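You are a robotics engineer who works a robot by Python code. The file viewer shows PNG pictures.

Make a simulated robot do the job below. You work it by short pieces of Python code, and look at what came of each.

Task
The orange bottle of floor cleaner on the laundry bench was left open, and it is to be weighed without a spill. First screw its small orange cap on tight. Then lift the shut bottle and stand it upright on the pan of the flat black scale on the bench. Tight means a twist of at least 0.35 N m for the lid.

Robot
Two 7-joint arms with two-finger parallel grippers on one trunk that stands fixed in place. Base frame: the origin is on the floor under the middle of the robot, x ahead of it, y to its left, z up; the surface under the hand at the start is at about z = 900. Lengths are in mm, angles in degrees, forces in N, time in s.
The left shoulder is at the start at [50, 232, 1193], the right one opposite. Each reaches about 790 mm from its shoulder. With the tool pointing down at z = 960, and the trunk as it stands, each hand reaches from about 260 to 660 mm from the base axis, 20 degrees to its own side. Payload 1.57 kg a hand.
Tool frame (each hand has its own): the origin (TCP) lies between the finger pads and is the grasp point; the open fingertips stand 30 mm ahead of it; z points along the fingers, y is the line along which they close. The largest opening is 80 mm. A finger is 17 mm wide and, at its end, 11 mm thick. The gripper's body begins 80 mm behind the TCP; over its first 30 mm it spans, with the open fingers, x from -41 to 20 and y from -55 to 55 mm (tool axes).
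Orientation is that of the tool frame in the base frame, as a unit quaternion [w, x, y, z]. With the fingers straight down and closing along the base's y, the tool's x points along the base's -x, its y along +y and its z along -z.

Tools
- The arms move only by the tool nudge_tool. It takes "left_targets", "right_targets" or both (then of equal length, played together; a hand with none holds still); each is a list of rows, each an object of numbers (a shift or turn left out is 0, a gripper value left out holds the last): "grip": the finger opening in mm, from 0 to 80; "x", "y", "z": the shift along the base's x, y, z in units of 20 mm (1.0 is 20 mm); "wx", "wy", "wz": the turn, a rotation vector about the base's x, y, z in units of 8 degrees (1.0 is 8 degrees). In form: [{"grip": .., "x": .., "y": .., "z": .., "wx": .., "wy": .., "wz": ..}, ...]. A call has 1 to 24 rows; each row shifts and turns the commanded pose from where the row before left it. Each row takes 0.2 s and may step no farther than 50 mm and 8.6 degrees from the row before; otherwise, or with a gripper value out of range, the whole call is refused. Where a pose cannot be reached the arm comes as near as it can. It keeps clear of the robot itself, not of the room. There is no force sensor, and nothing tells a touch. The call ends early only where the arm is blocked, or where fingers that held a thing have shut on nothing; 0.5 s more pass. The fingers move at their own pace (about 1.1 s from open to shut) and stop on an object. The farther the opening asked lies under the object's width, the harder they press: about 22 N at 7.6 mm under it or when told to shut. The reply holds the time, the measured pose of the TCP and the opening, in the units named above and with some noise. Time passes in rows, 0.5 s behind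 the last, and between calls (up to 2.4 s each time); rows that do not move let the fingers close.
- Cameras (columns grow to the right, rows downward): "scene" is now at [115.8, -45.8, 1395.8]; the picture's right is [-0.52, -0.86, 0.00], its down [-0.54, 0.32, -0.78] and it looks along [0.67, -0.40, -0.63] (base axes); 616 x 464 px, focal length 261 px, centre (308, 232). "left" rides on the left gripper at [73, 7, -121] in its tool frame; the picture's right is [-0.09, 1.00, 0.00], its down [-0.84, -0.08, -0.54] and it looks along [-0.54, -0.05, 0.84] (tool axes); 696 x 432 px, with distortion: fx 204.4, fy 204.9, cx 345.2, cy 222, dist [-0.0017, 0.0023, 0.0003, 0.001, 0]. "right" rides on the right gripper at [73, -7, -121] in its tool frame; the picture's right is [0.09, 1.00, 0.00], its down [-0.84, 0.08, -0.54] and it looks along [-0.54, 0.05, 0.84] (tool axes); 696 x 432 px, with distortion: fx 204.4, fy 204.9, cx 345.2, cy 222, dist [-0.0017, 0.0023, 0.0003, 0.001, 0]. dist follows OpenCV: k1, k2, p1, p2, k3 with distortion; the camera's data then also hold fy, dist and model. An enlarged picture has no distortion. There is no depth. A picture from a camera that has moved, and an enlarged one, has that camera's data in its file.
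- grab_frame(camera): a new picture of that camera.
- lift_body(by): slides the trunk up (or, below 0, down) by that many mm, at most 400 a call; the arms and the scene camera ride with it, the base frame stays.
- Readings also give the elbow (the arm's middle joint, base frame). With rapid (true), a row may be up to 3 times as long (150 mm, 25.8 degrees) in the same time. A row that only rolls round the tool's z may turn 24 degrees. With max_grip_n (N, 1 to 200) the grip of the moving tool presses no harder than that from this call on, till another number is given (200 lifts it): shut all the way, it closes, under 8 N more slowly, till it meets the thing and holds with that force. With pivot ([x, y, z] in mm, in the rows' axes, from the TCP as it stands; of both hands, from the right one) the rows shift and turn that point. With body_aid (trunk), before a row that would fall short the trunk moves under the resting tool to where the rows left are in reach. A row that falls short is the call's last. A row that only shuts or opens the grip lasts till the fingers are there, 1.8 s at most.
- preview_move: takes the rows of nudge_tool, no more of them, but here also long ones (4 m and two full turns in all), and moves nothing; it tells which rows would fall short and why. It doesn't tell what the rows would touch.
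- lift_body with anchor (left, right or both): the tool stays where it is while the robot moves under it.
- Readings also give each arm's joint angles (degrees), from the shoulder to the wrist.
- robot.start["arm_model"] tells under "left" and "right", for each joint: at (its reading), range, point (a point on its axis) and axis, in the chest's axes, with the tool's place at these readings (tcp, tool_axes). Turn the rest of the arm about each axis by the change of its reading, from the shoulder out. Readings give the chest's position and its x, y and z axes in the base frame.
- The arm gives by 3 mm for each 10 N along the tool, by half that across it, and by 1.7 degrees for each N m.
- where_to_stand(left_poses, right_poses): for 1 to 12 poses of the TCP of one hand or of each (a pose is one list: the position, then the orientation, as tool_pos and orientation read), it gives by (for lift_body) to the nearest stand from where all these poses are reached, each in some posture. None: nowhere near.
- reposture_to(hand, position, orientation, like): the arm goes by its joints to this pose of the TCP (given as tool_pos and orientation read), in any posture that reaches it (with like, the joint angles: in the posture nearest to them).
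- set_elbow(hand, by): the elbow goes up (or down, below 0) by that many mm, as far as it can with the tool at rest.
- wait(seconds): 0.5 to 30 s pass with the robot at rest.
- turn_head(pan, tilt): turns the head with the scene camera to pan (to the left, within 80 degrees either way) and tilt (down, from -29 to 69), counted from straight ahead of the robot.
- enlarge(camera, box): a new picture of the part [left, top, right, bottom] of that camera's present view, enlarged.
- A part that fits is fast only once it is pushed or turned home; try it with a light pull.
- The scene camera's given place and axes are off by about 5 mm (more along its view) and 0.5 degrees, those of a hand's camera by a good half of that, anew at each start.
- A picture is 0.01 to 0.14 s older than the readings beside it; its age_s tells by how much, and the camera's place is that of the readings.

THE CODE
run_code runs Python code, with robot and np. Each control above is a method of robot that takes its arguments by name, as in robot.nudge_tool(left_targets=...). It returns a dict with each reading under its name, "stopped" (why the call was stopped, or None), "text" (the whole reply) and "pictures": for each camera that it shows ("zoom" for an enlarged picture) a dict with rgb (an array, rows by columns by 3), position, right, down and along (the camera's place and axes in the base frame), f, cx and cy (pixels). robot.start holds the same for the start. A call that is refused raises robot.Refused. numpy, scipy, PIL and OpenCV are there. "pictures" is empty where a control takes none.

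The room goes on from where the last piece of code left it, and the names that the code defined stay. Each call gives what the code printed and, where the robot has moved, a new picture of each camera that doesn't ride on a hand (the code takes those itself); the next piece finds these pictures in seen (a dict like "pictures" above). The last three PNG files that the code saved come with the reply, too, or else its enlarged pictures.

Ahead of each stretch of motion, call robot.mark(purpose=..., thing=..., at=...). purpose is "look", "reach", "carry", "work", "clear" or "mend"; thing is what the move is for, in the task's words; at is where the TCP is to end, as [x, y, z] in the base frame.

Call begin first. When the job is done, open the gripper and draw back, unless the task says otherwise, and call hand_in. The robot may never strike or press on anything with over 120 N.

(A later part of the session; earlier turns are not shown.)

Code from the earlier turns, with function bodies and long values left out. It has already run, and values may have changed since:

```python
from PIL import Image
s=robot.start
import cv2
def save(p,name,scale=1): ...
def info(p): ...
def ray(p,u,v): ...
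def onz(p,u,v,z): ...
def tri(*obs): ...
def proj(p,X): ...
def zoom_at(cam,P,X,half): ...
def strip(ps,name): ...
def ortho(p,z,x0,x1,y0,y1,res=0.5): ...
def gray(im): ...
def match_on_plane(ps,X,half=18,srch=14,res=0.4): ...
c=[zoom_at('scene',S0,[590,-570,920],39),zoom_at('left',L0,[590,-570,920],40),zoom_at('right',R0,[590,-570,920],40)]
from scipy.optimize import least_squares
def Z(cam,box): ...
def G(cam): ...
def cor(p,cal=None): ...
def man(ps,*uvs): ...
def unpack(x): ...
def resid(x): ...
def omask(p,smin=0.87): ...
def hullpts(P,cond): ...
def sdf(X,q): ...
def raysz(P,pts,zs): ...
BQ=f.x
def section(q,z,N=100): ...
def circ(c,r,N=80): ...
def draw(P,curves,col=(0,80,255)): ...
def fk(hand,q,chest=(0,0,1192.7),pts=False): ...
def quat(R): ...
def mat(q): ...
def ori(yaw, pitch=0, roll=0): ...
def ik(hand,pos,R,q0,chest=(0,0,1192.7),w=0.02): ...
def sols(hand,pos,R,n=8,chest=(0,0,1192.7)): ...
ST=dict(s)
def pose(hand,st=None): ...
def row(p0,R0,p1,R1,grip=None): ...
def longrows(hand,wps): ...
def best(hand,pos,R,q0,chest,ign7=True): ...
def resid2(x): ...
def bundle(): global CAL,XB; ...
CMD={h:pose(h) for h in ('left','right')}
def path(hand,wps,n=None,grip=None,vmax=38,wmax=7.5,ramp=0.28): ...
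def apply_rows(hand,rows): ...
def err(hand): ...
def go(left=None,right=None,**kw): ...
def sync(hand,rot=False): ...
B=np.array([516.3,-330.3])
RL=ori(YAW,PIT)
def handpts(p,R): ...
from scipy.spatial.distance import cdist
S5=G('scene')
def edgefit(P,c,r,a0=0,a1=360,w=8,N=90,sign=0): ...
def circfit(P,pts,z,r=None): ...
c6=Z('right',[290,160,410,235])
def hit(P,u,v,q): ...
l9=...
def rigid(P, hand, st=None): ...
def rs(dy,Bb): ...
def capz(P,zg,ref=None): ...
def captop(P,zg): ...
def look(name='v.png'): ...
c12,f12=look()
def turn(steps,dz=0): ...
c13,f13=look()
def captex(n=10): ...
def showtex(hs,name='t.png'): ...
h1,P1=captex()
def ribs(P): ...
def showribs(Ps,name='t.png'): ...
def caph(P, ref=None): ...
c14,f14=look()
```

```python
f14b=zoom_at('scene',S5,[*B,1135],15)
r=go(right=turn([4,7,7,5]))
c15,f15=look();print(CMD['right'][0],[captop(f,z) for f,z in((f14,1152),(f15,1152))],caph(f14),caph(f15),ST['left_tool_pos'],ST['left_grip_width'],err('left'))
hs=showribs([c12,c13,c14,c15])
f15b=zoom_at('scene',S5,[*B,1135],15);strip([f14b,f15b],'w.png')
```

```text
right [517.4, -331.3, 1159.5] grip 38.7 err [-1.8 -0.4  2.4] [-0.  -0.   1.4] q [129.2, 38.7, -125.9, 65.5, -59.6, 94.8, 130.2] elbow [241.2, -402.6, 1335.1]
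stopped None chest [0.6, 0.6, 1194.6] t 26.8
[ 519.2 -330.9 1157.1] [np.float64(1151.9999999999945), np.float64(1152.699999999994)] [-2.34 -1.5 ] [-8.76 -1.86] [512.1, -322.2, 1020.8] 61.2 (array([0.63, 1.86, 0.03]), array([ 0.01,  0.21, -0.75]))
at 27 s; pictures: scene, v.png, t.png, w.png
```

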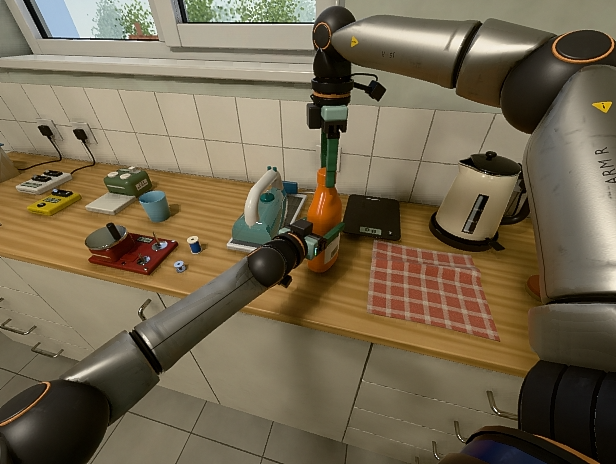

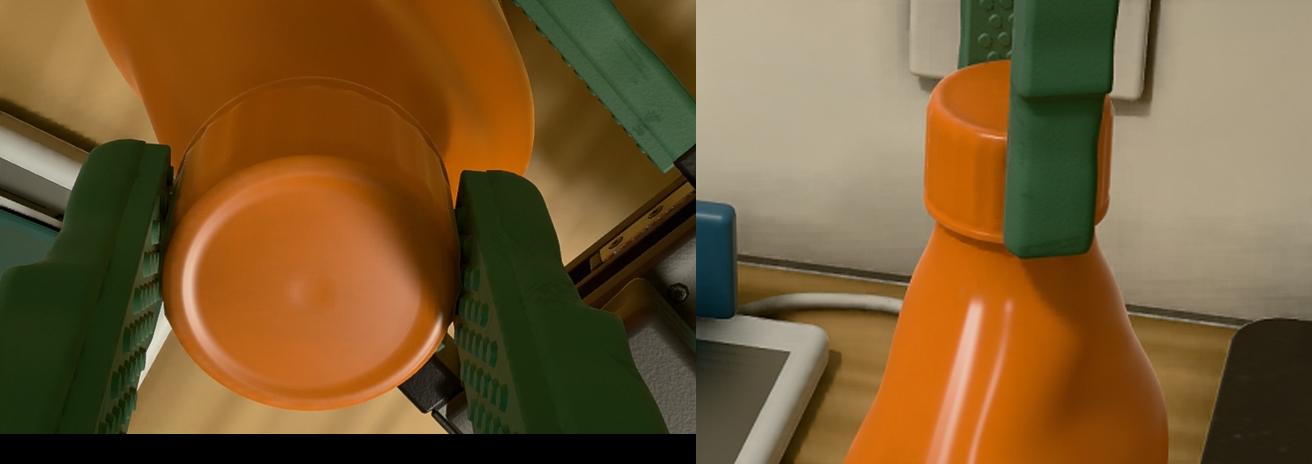

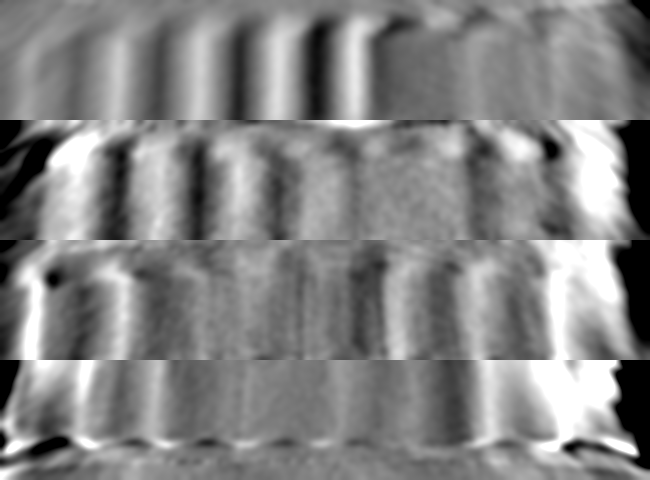

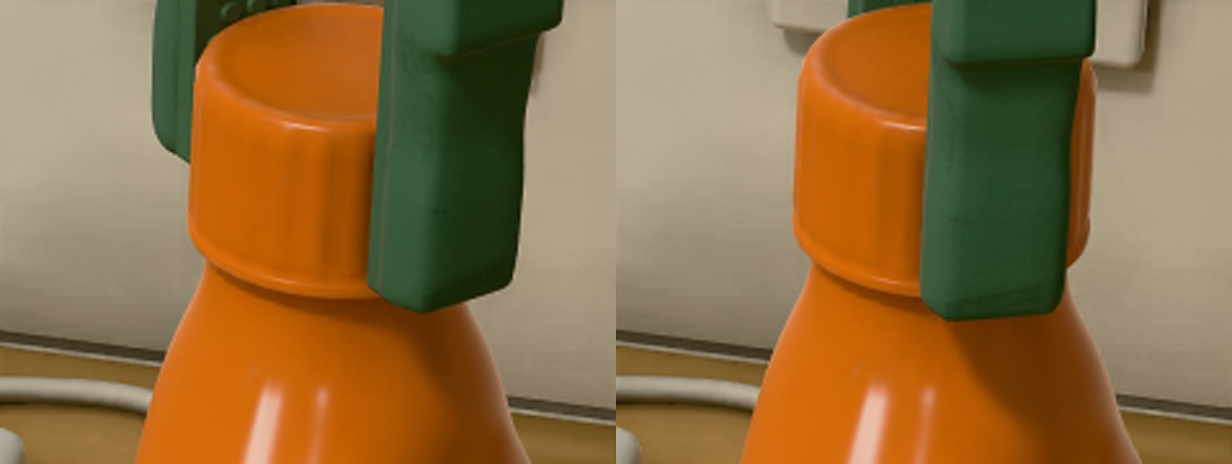

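```python
robot.mark(purpose='clear',thing='orange bottle of floor cleaner',at=[360,50,1070])
r=go(left=[dict(x=0),dict(grip=80)],right=[dict(grip=80),dict(x=0)])
c16=Z('right',[260,110,440,235]);f16=zoom_at('scene',S5,[*B,1135],20);l16=Z('left',[270,150,430,250])
BQ[:2]=[516.7,-331.3];BQ[4]=30.8
cur=[section(BQ,1050),circ([516.7,-331.3,1127.5],19.3)]
strip([draw(c16,cur),f16],'v.png');strip([l9,l16],'w.png')
```

```text
left [512.0, -323.4, 1022.2] grip 80.1 err [0.53 0.66 1.43] [ 0.34 -0.04  0.16] q [66.1, -18.7, -82.4, 52.8, -158.8, 13.8, -137.5] elbow [300.1, 120.4, 1085.0]
right [519.6, -331.2, 1157.5] grip 80.1 err [ 0.4 -0.3  0.4] [-0.22  0.13 -0.  ] q [129.0, 38.6, -126.1, 65.3, -59.6, 94.5, 131.3] elbow [242.2, -403.0, 1335.4]
stopped None chest [0.4, 0.1, 1192.9] t 28.1
at 28 s; pictures: scene, v.png, w.png
```

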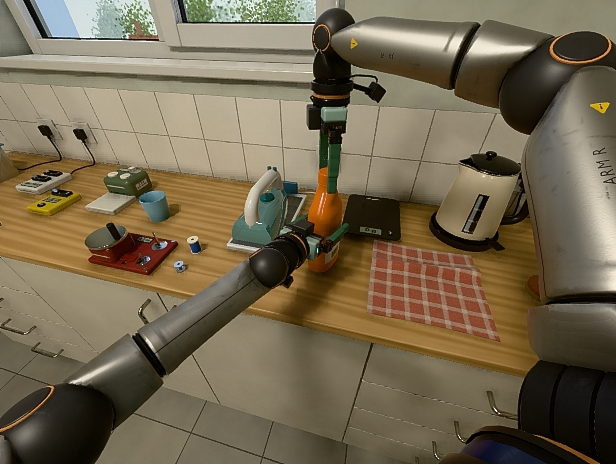

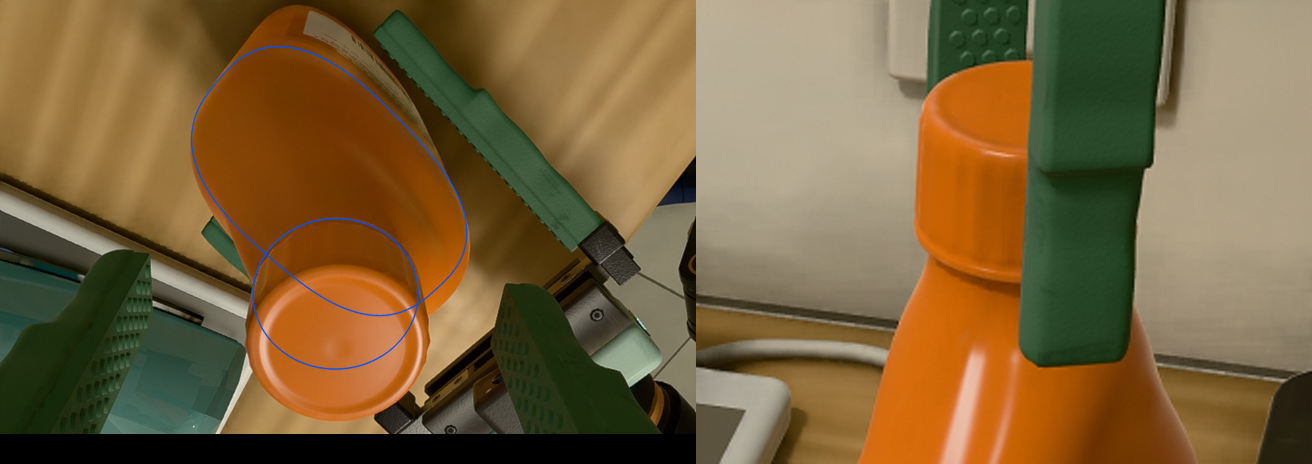

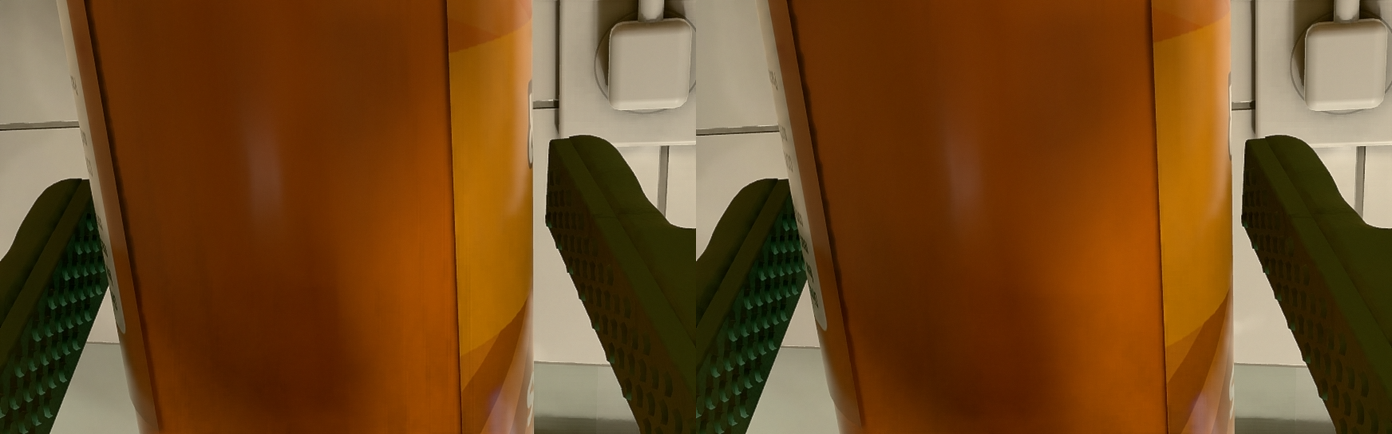

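```python
B=np.array([517.0,-331.2]);YAW=-61.5;dirv=np.array([np.cos(np.radians(YAW)),np.sin(np.radians(YAW)),0])
CMD['right']=(np.array([517.2,-331.2,1157.1]),CMD['right'][1])   # where the pictures put the tool
RP=62;RG=np.r_[B,1036]-8*dirv;RR=ori(YAW,RP,180)
rr=path('right',[(np.r_[B,1152]-6*dirv,ori(YAW-8,18,180)),(np.r_[B,1125]-18*dirv,ori(YAW,46,180)),(np.r_[B,1075]-18*dirv,RR),(RG,RR)],n=22,vmax=24)
pL=CMD['left'][0]
ll=path('left',[(pL-100*RL[:,2],CMD['left'][1]),([410,-90,1065],ori(-45,72)),([390,110,1080],ori(-12,65))],n=19)
ll=ll+[dict(x=0)]*(len(rr)-len(ll))
cax=np.array([[0.09,1,0],[-0.84,0.08,-0.54],[-0.54,0.05,0.84]])
def finepts(p,R):
    pts=[(x,y,z) for x in(-8.5,8.5) for y in (-40,40) for z in np.arange(-80,31,10)]
    body=[(x,y,z) for x in (-41,-20,0,20) for y in np.arange(-55,56,11) for z in (-80,-95,-110)]
    cam=[np.array([73,-7,-121])+np.array([a_,b_,c_])@cax for a_ in(-25,0,30) for b_ in(-23,0,23) for c_ in(4,-25)]
    return [p+np.array(k)@R.T for k in (pts,body,cam)]
def bsdf(X):
    out=[]
    for x in X:
        q=BQ.copy();q[:2]=B;q[3]=np.interp(x[2],[1058,1120],[50,20]);q[4]=np.interp(x[2],[1070,1120],[31,20])
        d=sdf(x[None]+1e-6,q)[0];out.append(d if x[2]<1152 else np.hypot(max(d,0),x[2]-1152))
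    return min(out)
for i in range(1,len(ll)+1):
    a_=apply_rows('left',ll[:i]);b_=apply_rows('right',rr[:i])
    print(i,a_[0].round(0),b_[0].round(0),'hands',cdist(handpts(*a_),handpts(*b_)).min().round(0),'R-bottle',[round(bsdf(k)) for k in finepts(*b_)],'L',round(bsdf(finepts(*a_)[0])),[(round(20*np.linalg.norm([w[i-1].get(k,0) for k in 'xyz'])),round(8*np.linalg.norm([w[i-1].get(k,0) for k in ('wx','wy','wz')]),1)) for w in (ll,rr)])
print(robot.preview_move(left_targets=ll+[dict(x=0)]*2,right_targets=rr+[dict(z=3),row(RG+[0,0,60],RR,[590,-565,1054],ori(-46,RP,180))])['text'])
ims=[ortho(cor(P),918,430,760,-730,-400,0.6) for P in c[:2]]
Image.fromarray(np.hstack(ims)).save('v.png')
```

```text
1 [ 509. -319. 1022.] [ 517. -331. 1157.] hands 72.0 R-bottle [19, 85, 130] L 7 [(6, np.float64(0.0)), (0, np.float64(1.0))]
2 [ 503. -310. 1025.] [ 517. -331. 1157.] hands 79.0 R-bottle [19, 85, 130] L 7 [(12, np.float64(0.0)), (0, np.float64(2.0))]
3 [ 494. -295. 1029.] [ 517. -331. 1157.] hands 92.0 R-bottle [19, 84, 131] L 6 [(18, np.float64(0.0)), (0, np.float64(3.0))]
4 [ 483. -275. 1034.] [ 517. -331. 1157.] hands 100.0 R-bottle [18, 83, 131] L 10 [(24, np.float64(0.0)), (0, np.float64(4.0))]
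5 [ 470. -249. 1039.] [ 517. -330. 1157.] hands 101.0 R-bottle [18, 82, 131] L 25 [(29, np.float64(0.0)), (1, np.float64(5.1))]
6 [ 457. -221. 1045.] [ 516. -330. 1156.] hands 113.0 R-bottle [18, 81, 132] L 50 [(32, np.float64(2.1)), (1, np.float64(6.0))]
7 [ 444. -192. 1050.] [ 516. -329. 1155.] hands 133.0 R-bottle [18, 80, 132] L 77 [(32, np.float64(3.5)), (1, np.float64(6.2))]
8 [ 431. -162. 1055.] [ 515. -328. 1154.] hands 160.0 R-bottle [18, 78, 132] L 105 [(32, np.float64(3.5)), (1, np.float64(6.2))]
9 [ 420. -133. 1060.] [ 515. -327. 1153.] hands 189.0 R-bottle [18, 77, 131] L 134 [(32, np.float64(3.5)), (2, np.float64(6.2))]
10 [ 412. -102. 1064.] [ 514. -326. 1152.] hands 211.0 R-bottle [19, 76, 131] L 163 [(32, np.float64(3.5)), (2, np.float64(6.2))]
11 [ 407.  -72. 1067.] [ 513. -324. 1150.] hands 219.0 R-bottle [19, 74, 131] L 191 [(31, np.float64(4.6)), (3, np.float64(5.9))]
12 [ 402.  -41. 1070.] [ 512. -321. 1146.] hands 224.0 R-bottle [19, 70, 130] L 220 [(31, np.float64(5.3)), (5, np.float64(6.2))]
13 [ 398.  -10. 1073.] [ 510. -318. 1140.] hands 230.0 R-bottle [18, 67, 125] L 248 [(32, np.float64(5.3)), (7, np.float64(6.2))]
14 [ 395.   22. 1075.] [ 509. -316. 1132.] hands 226.0 R-bottle [16, 64, 117] L 278 [(32, np.float64(5.3)), (8, np.float64(6.2))]
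15 [ 392.   51. 1077.] [ 508. -315. 1123.] hands 206.0 R-bottle [15, 59, 109] L 306 [(30, np.float64(4.9)), (9, np.float64(6.2))]
16 [ 391.   75. 1079.] [ 508. -315. 1105.] hands 187.0 R-bottle [11, 53, 93] L 329 [(24, np.float64(3.9)), (18, np.float64(6.2))]
17 [ 390.   93. 1079.] [ 508. -315. 1083.] hands 177.0 R-bottle [9, 57, 76] L 346 [(18, np.float64(2.9)), (22, np.float64(6.0))]
18 [ 390.  104. 1080.] [ 509. -316. 1067.] hands 172.0 R-bottle [9, 59, 65] L 357 [(12, np.float64(1.9)), (16, np.float64(2.5))]
19 [ 390.  110. 1080.] [ 510. -318. 1055.] hands 174.0 R-bottle [9, 51, 55] L 363 [(6, np.float64(0.9)), (13, np.float64(0.0))]
20 [ 390.  110. 1080.] [ 512. -321. 1045.] hands 172.0 R-bottle [9, 43, 48] L 363 [(0, np.float64(0.0)), (10, np.float64(0.0))]
21 [ 390.  110. 1080.] [ 513. -323. 1039.] hands 172.0 R-bottle [9, 38, 43] L 363 [(0, np.float64(0.0)), (7, np.float64(0.0))]
22 [ 390.  110. 1080.] [ 513. -324. 1036.] hands 172.0 R-bottle [9, 35, 41] L 363 [(0, np.float64(0.0)), (3, np.float64(0.0))]
left hand would fall short: row 8, 9, 10, 11, 12, 13, 14, 15, 16, 17, 18, 19, 20, 21, 22, 23, 24 (row 8: joint 5 at its end (1 is at the shoulder); short by 33.0 mm and 4.0 degrees; the last pose is in reach with the trunk moved by -150.0 mm; with body_aid the robot looks for a place from which the rows are in reach)
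at 28 s; pictures: scene, v.png
```

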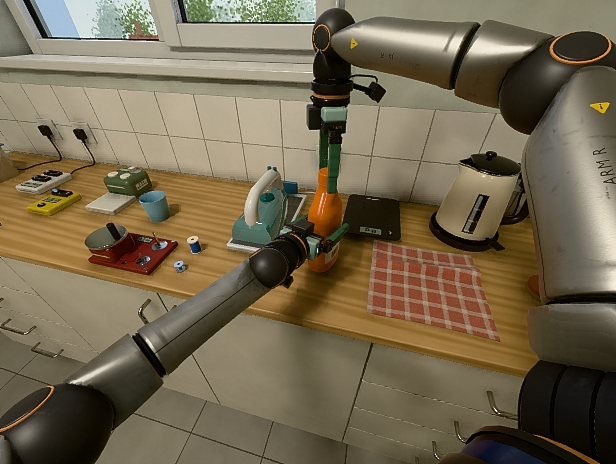

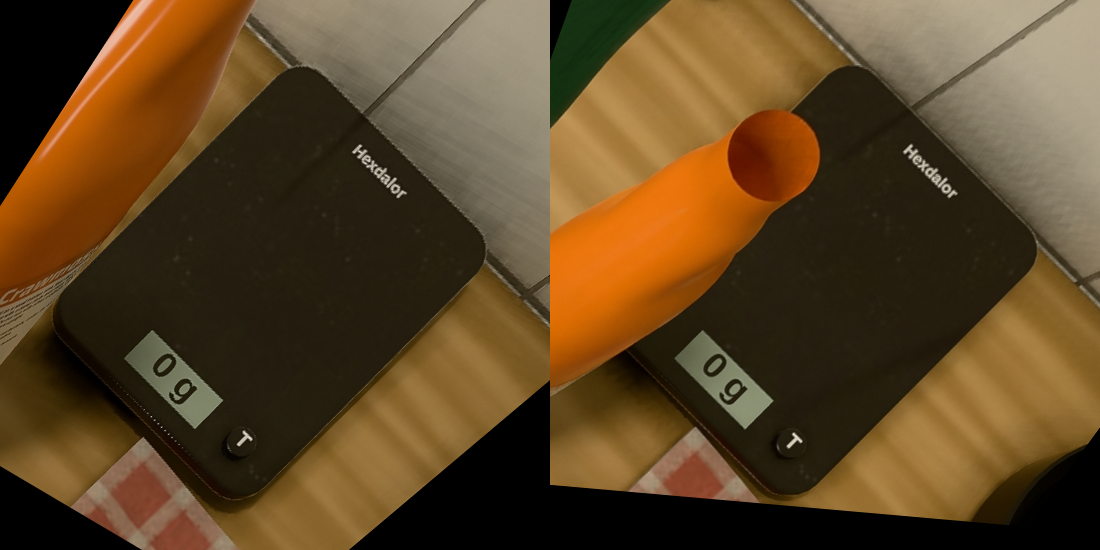

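```python
cands={
'a':[(pL-90*RL[:,2],CMD['left'][1]),([440,-130,1075],ori(-55,55)),([430,90,1100],ori(-35,35))],
'b':[(pL-90*RL[:,2],CMD['left'][1]),([470,-120,1075],ori(-58,62)),([470,90,1110],ori(-45,40))],
'c':[(pL-90*RL[:,2],CMD['left'][1]),([450,-130,1090],ori(-61,60)),([440,90,1150],ori(-45,40))]}
LL={}
for k,w in cands.items():
    l_=path('left',w,n=18);l_=l_+[dict(x=0)]*(len(rr)-len(l_));LL[k]=l_
    print(k,robot.preview_move(left_targets=l_+[dict(x=0)]*2,right_targets=rr+[dict(z=3),row(RG+[0,0,60],RR,[596,-566,1054],ori(-45,RP,180))])['text'],
      min(cdist(handpts(*apply_rows('left',l_[:i])),handpts(*apply_rows('right',rr[:i]))).min() for i in range(5,23)),min(bsdf(finepts(*apply_rows('left',l_[:i]))[0]) for i in range(1,23)),
      max(20*np.linalg.norm([w.get(k,0) for k in 'xyz']) for w in l_),max(8*np.linalg.norm([w.get(k,0) for k in ('wx','wy','wz')]) for w in l_))
```

```text
a every row is in reach 101.51756143194147 5.332632357006248 32.38129809262633 6.043103497364696
b every row is in reach 101.30477964693053 1.8704730568569958 32.31568465529907 3.924274637910213
c every row is in reach 101.7836778611733 4.50892877396263 33.20720827747852 4.551318685080354
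at 28 s; pictures: scene
```

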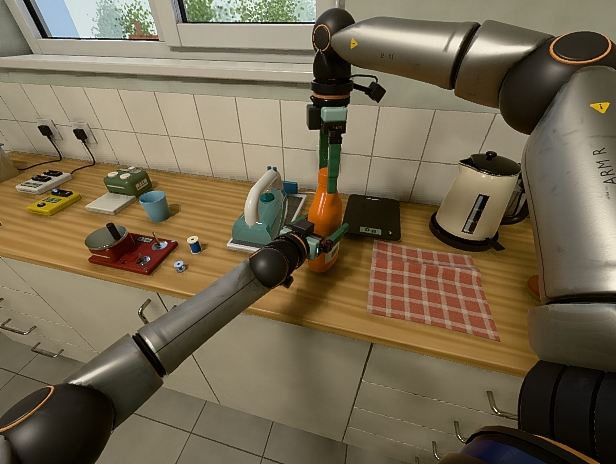

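```python
R_=CMD['left'][1]
l_=path('left',[(pL-40*RL[:,2],R_),(pL-80*RL[:,2],R_),(pL-95*RL[:,2],R_),([440,-130,1075],ori(-55,55)),([430,70,1100],ori(-37,37))],n=18);l_+=[dict(x=0)]*(len(rr)-len(l_))
pv=robot.preview_move(left_targets=l_,right_targets=rr)['text'];print(pv,min(bsdf(finepts(*apply_rows('left',l_[:i]))[0]) for i in range(1,23)))
if 'every row' in pv:
    robot.mark(purpose='reach',thing='shut bottle',at=[float(v) for v in RG])
    r=go(left=l_,right=rr)
    c17=Z('right',[240,60,460,250]);S17=G('scene');f17=zoom_at('scene',S17,[*B,1075],45)
    strip([c17,f17],'v.png');R17=G('right');save(R17,'w.png',1.5)
```

```text
every row is in reach 7.5845059380744155
left [429.8, 70.9, 1101.5] grip 80.1 err [-0.2  0.9  1.5] [ 0.31 -0.24 -0.12] q [83.8, 41.1, -66.4, 125.2, -109.0, 82.8, -135.4] elbow [283.2, 412.4, 1179.0]
right [513.5, -323.1, 1035.5] grip 80.1 err [ 0.32  1.07 -0.5 ] [0.17 0.36 0.16] q [115.3, 28.5, -135.0, 104.3, -121.0, 96.9, 135.9] elbow [294.5, -362.0, 1290.6]
stopped None chest [0.4, 0.1, 1192.4] t 32.9
at 33 s; pictures: scene, v.png, w.png
```

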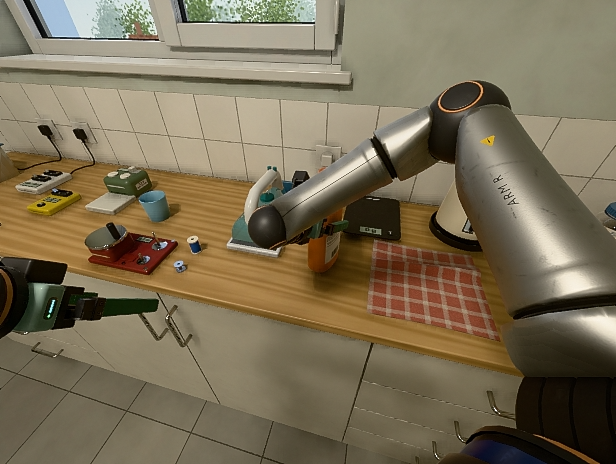

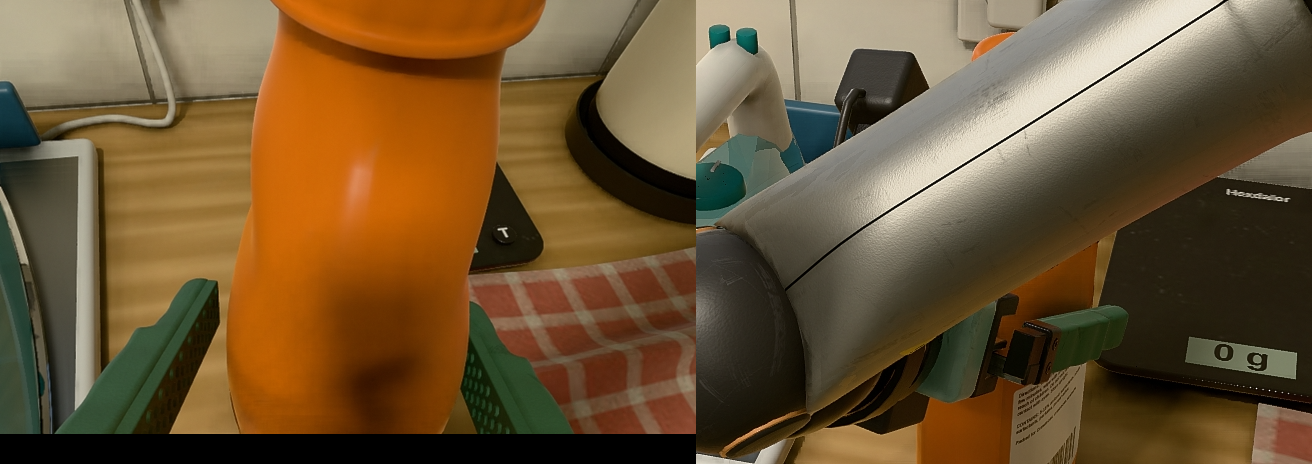

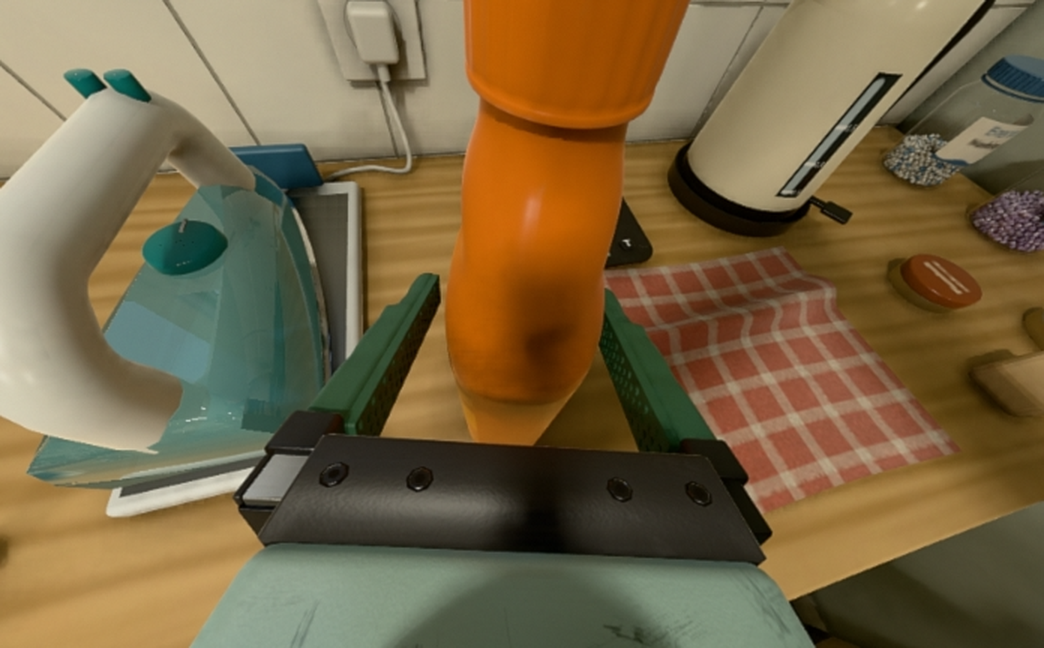

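```python
Pc=rigid(c17,'right');pr,Rr=pose('right')
def rs(dy,Bb):
    q=BQ.copy();q[:2]=(pr+8*dirv+dy*Rr[:,1])[:2];q[4]=Bb;out=[]
    for u,v in [(227,340),(469,330)]:
        o,d=ray(Pc,u,v);X=o+np.arange(60,200,.5)[:,None]*d;out.append(sdf(X[X[:,2]<1060],q).min())
    return out
f=least_squares(lambda x:rs(*x),[0,30.5]);print(f.x,f.fun)
L17=G('left');l17=zoom_at('left',L17,[*B,1020],70)
if abs(f.x[0])<2:
    r=go(right=[dict(grip=0)])
    c18=Z('right',[240,10,460,250]);ST18=dict(ST)
    TG=np.array([600,-571.]);d2=np.array([np.cos(np.radians(-46)),np.sin(np.radians(-46)),0]);RS_=ori(-46,RP,180)
    SG=np.r_[TG,1036+17.5]-8*d2
    rows=path('right',[(RG+[0,0,45],RR),(RG+[10,-30,68],ori(-60,RP,180)),(SG+[-8,24,48],ori(-47,RP,180)),(SG+[0,0,16],RS_)],n=18)
    pv=robot.preview_move(right_targets=rows+[dict(z=-1)])['text'];print(pv)
    if 'every row' in pv and 57<ST['right_grip_width']<64:
        robot.mark(purpose='carry',thing='shut bottle',at=[float(v) for v in SG])
        r=go(right=rows)
        c19=Z('right',[240,10,460,250]);S19=G('scene');f19=zoom_at('scene',S19,[*TG,960],40);L19=G('left');l19=zoom_at('left',L19,[*TG,1020],55)
        strip([c18,c19],'v.png');strip([f19,l19],'w.png')
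```

```text
[ 2.65 31.09] [-0.  0.]
at 33 s; pictures: 136_zoom.png
```

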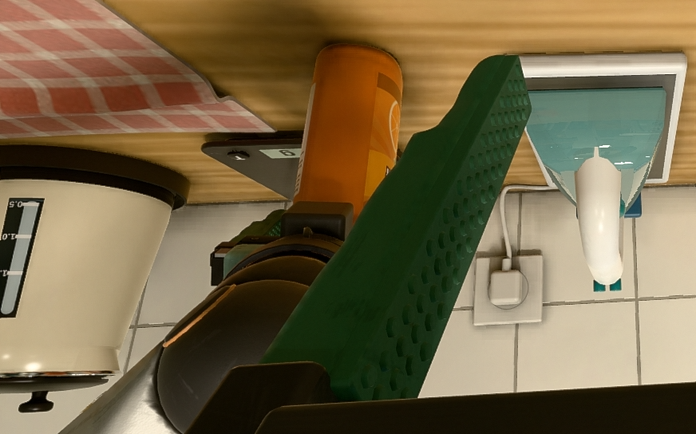

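```python
sh=2.6*Rr[:,1]/20
r=go(right=[dict(x=float(sh[0]),y=float(sh[1]),grip=73),dict(x=0),dict(grip=0)])
c18=Z('right',[240,10,460,250]);ST18=dict(ST);RG=CMD['right'][0].copy()
TG=np.array([600,-571.]);d2=np.array([np.cos(np.radians(-46)),np.sin(np.radians(-46)),0]);RS_=ori(-46,RP,180)
SG=np.r_[TG,1036+17.5]-8*d2
rows=path('right',[(RG+[0,0,45],RR),(RG+[10,-30,68],ori(-60,RP,180)),(SG+[-8,24,48],ori(-47,RP,180)),(SG+[0,0,16],RS_)],n=18)
pv=robot.preview_move(right_targets=rows+[dict(z=-1)])['text'];print(pv)
if 'every row' in pv and 57<ST['right_grip_width']<64:
    robot.mark(purpose='carry',thing='shut bottle',at=[float(v) for v in SG])
    r=go(right=rows)
    c19=Z('right',[240,10,460,250]);S19=G('scene');f19=zoom_at('scene',S19,[*TG,960],40);L19=G('left');l19=zoom_at('left',L19,[*TG,1020],55)
    strip([c18,c19],'v.png');strip([f19,l19],'w.png')
```

```text
right [512.3, -324.2, 1035.5] grip 61.4 err [ 1.4   1.22 -0.5 ] [0.23 0.39 0.35] q [115.6, 28.8, -135.1, 104.9, -121.1, 97.1, 135.9] elbow [294.3, -363.4, 1290.0]
stopped None chest [0.5, 0.2, 1192.4] t 34.4
every row is in reach
right [595.3, -564.0, 1069.3] grip 61.4 err [ 0.86  1.25 -0.2 ] [ 0.18  0.21 -0.1 ] q [110.1, 63.0, -123.5, 82.7, -144.2, 58.7, 89.7] elbow [193.0, -484.1, 1233.6]
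stopped None chest [1.0, -0.6, 1193.3] t 39.1
at 39 s; pictures: scene, v.png, w.png
```

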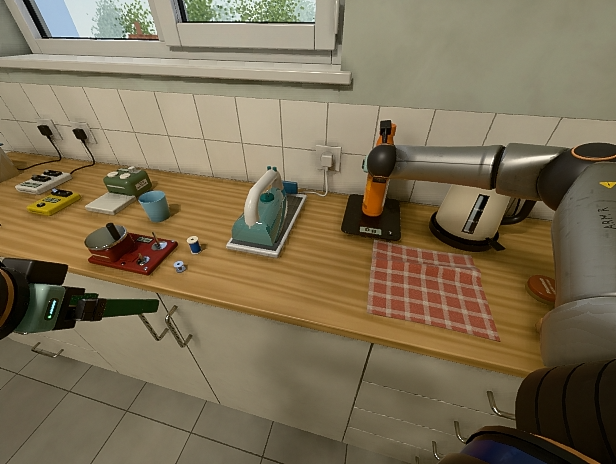

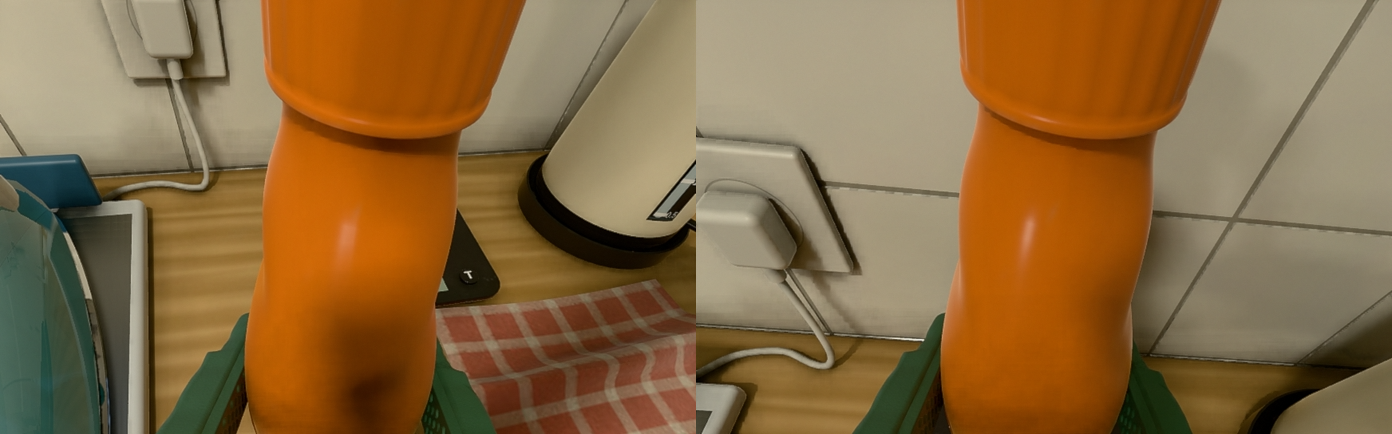

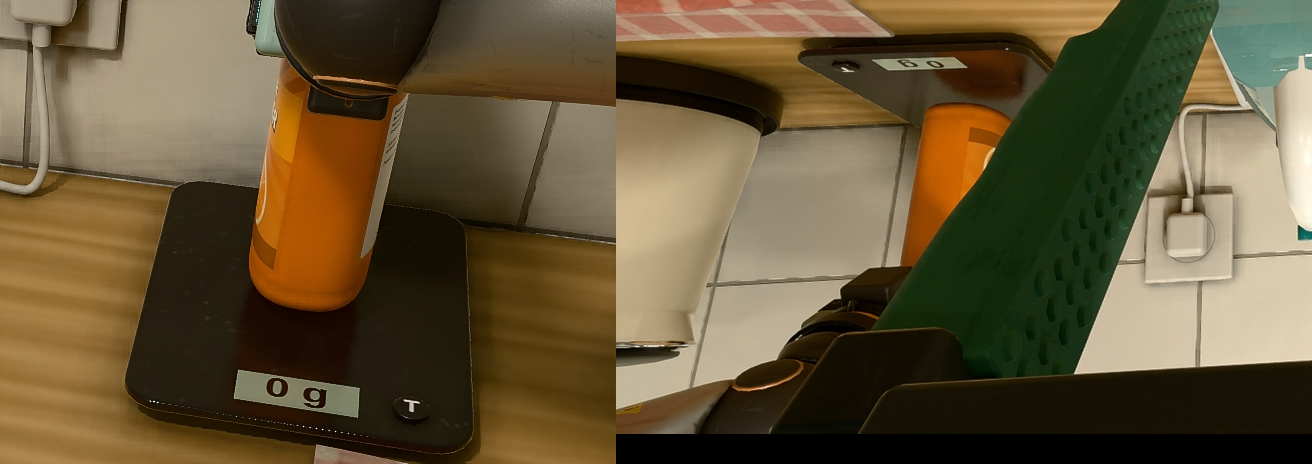

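```python
r=go(right=[dict(z=-d/20) for d in (3,4.5,4,2.5,1.5,1)])
c20=Z('right',[240,10,460,250]);f20=zoom_at('scene',S19,[*TG,960],40);strip([c20,f20],'v.png')
```

```text
right [595.3, -563.9, 1054.6] grip 61.4 err [0.86 1.35 1.6 ] [ 0.03 -0.    0.  ] q [107.8, 62.6, -123.5, 82.1, -145.7, 57.8, 91.8] elbow [197.6, -483.5, 1229.1]
stopped None chest [0.9, -0.4, 1193.3] t 40.6
at 41 s; pictures: scene, v.png
```

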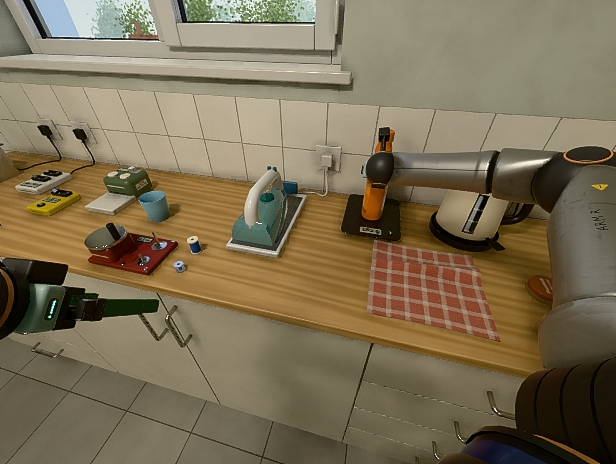

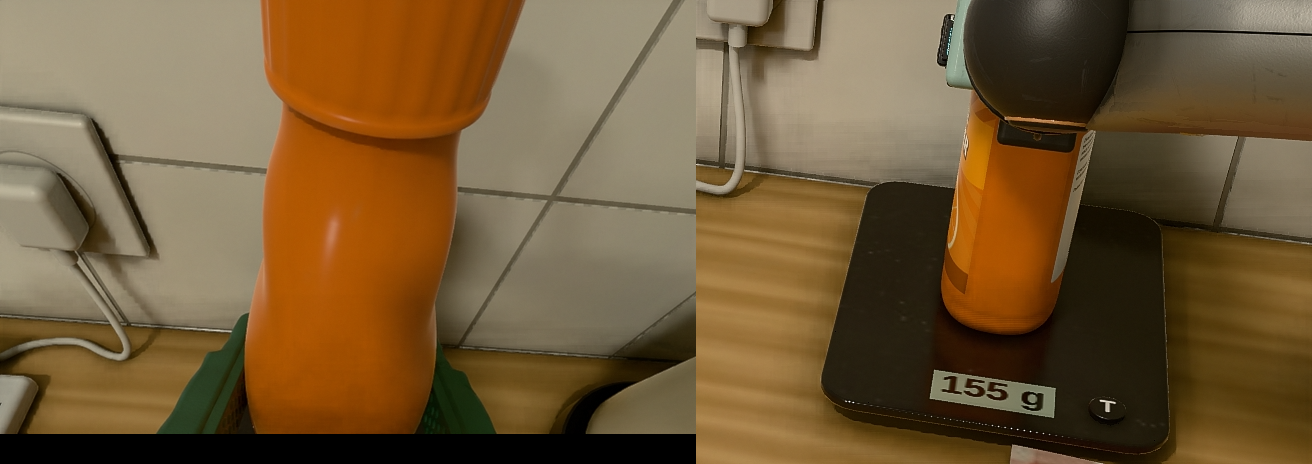

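```python
END=CMD['right'][0]-170*RS_[:,2]
rows=[dict(grip=80)]+path('right',[(END,RS_)],n=9)
pv=robot.preview_move(right_targets=rows)['text'];print(pv)
if 'every row' in pv:
    robot.mark(purpose='clear',thing='shut bottle',at=[float(v) for v in END])
    r=go(right=rows)
    R21=G('right');save(R21,'v.png',1.5);L21=G('left')
    strip([zoom_at('scene',S19,[*TG,1040],65),zoom_at('left',L21,[*TG,1040],55)],'w.png')
```

```text
every row is in reach
right [492.1, -458.2, 1133.4] grip 80.0 err [ 1.93 -0.93  0.59] [ 0.03 -0.    0.  ] q [123.0, 72.5, -119.6, 119.0, -142.6, 88.6, 92.2] elbow [143.1, -508.6, 1241.4]
stopped None chest [0.2, 0.0, 1191.8] t 43.9
at 44 s; pictures: scene, v.png, w.png
```

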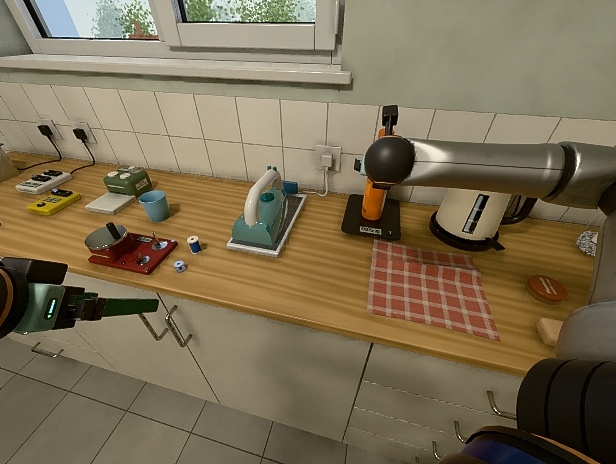

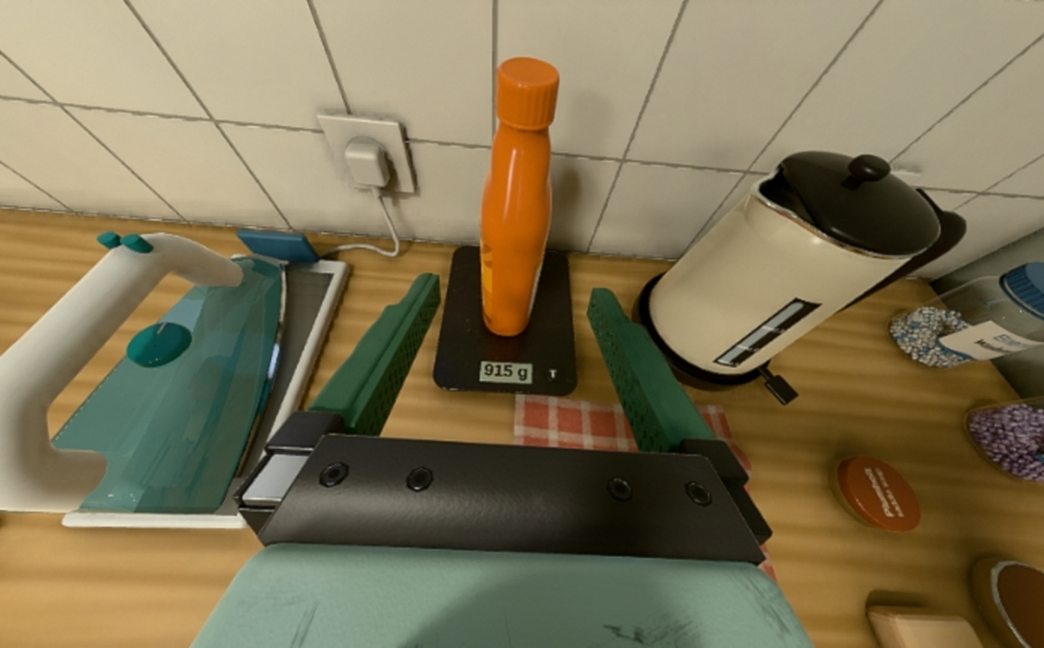

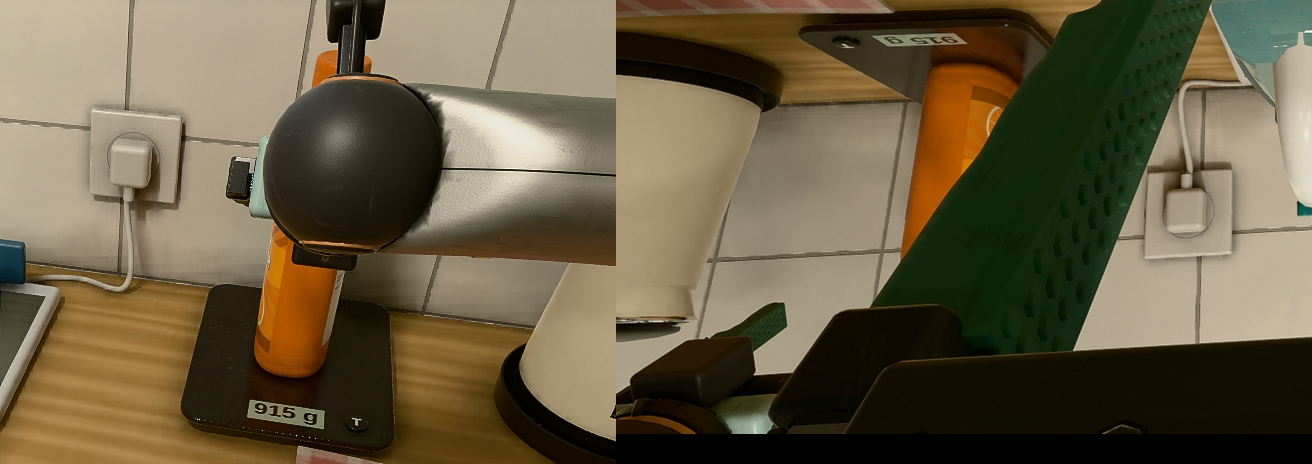

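Request:
hand_in()

```text
Handed in.
```

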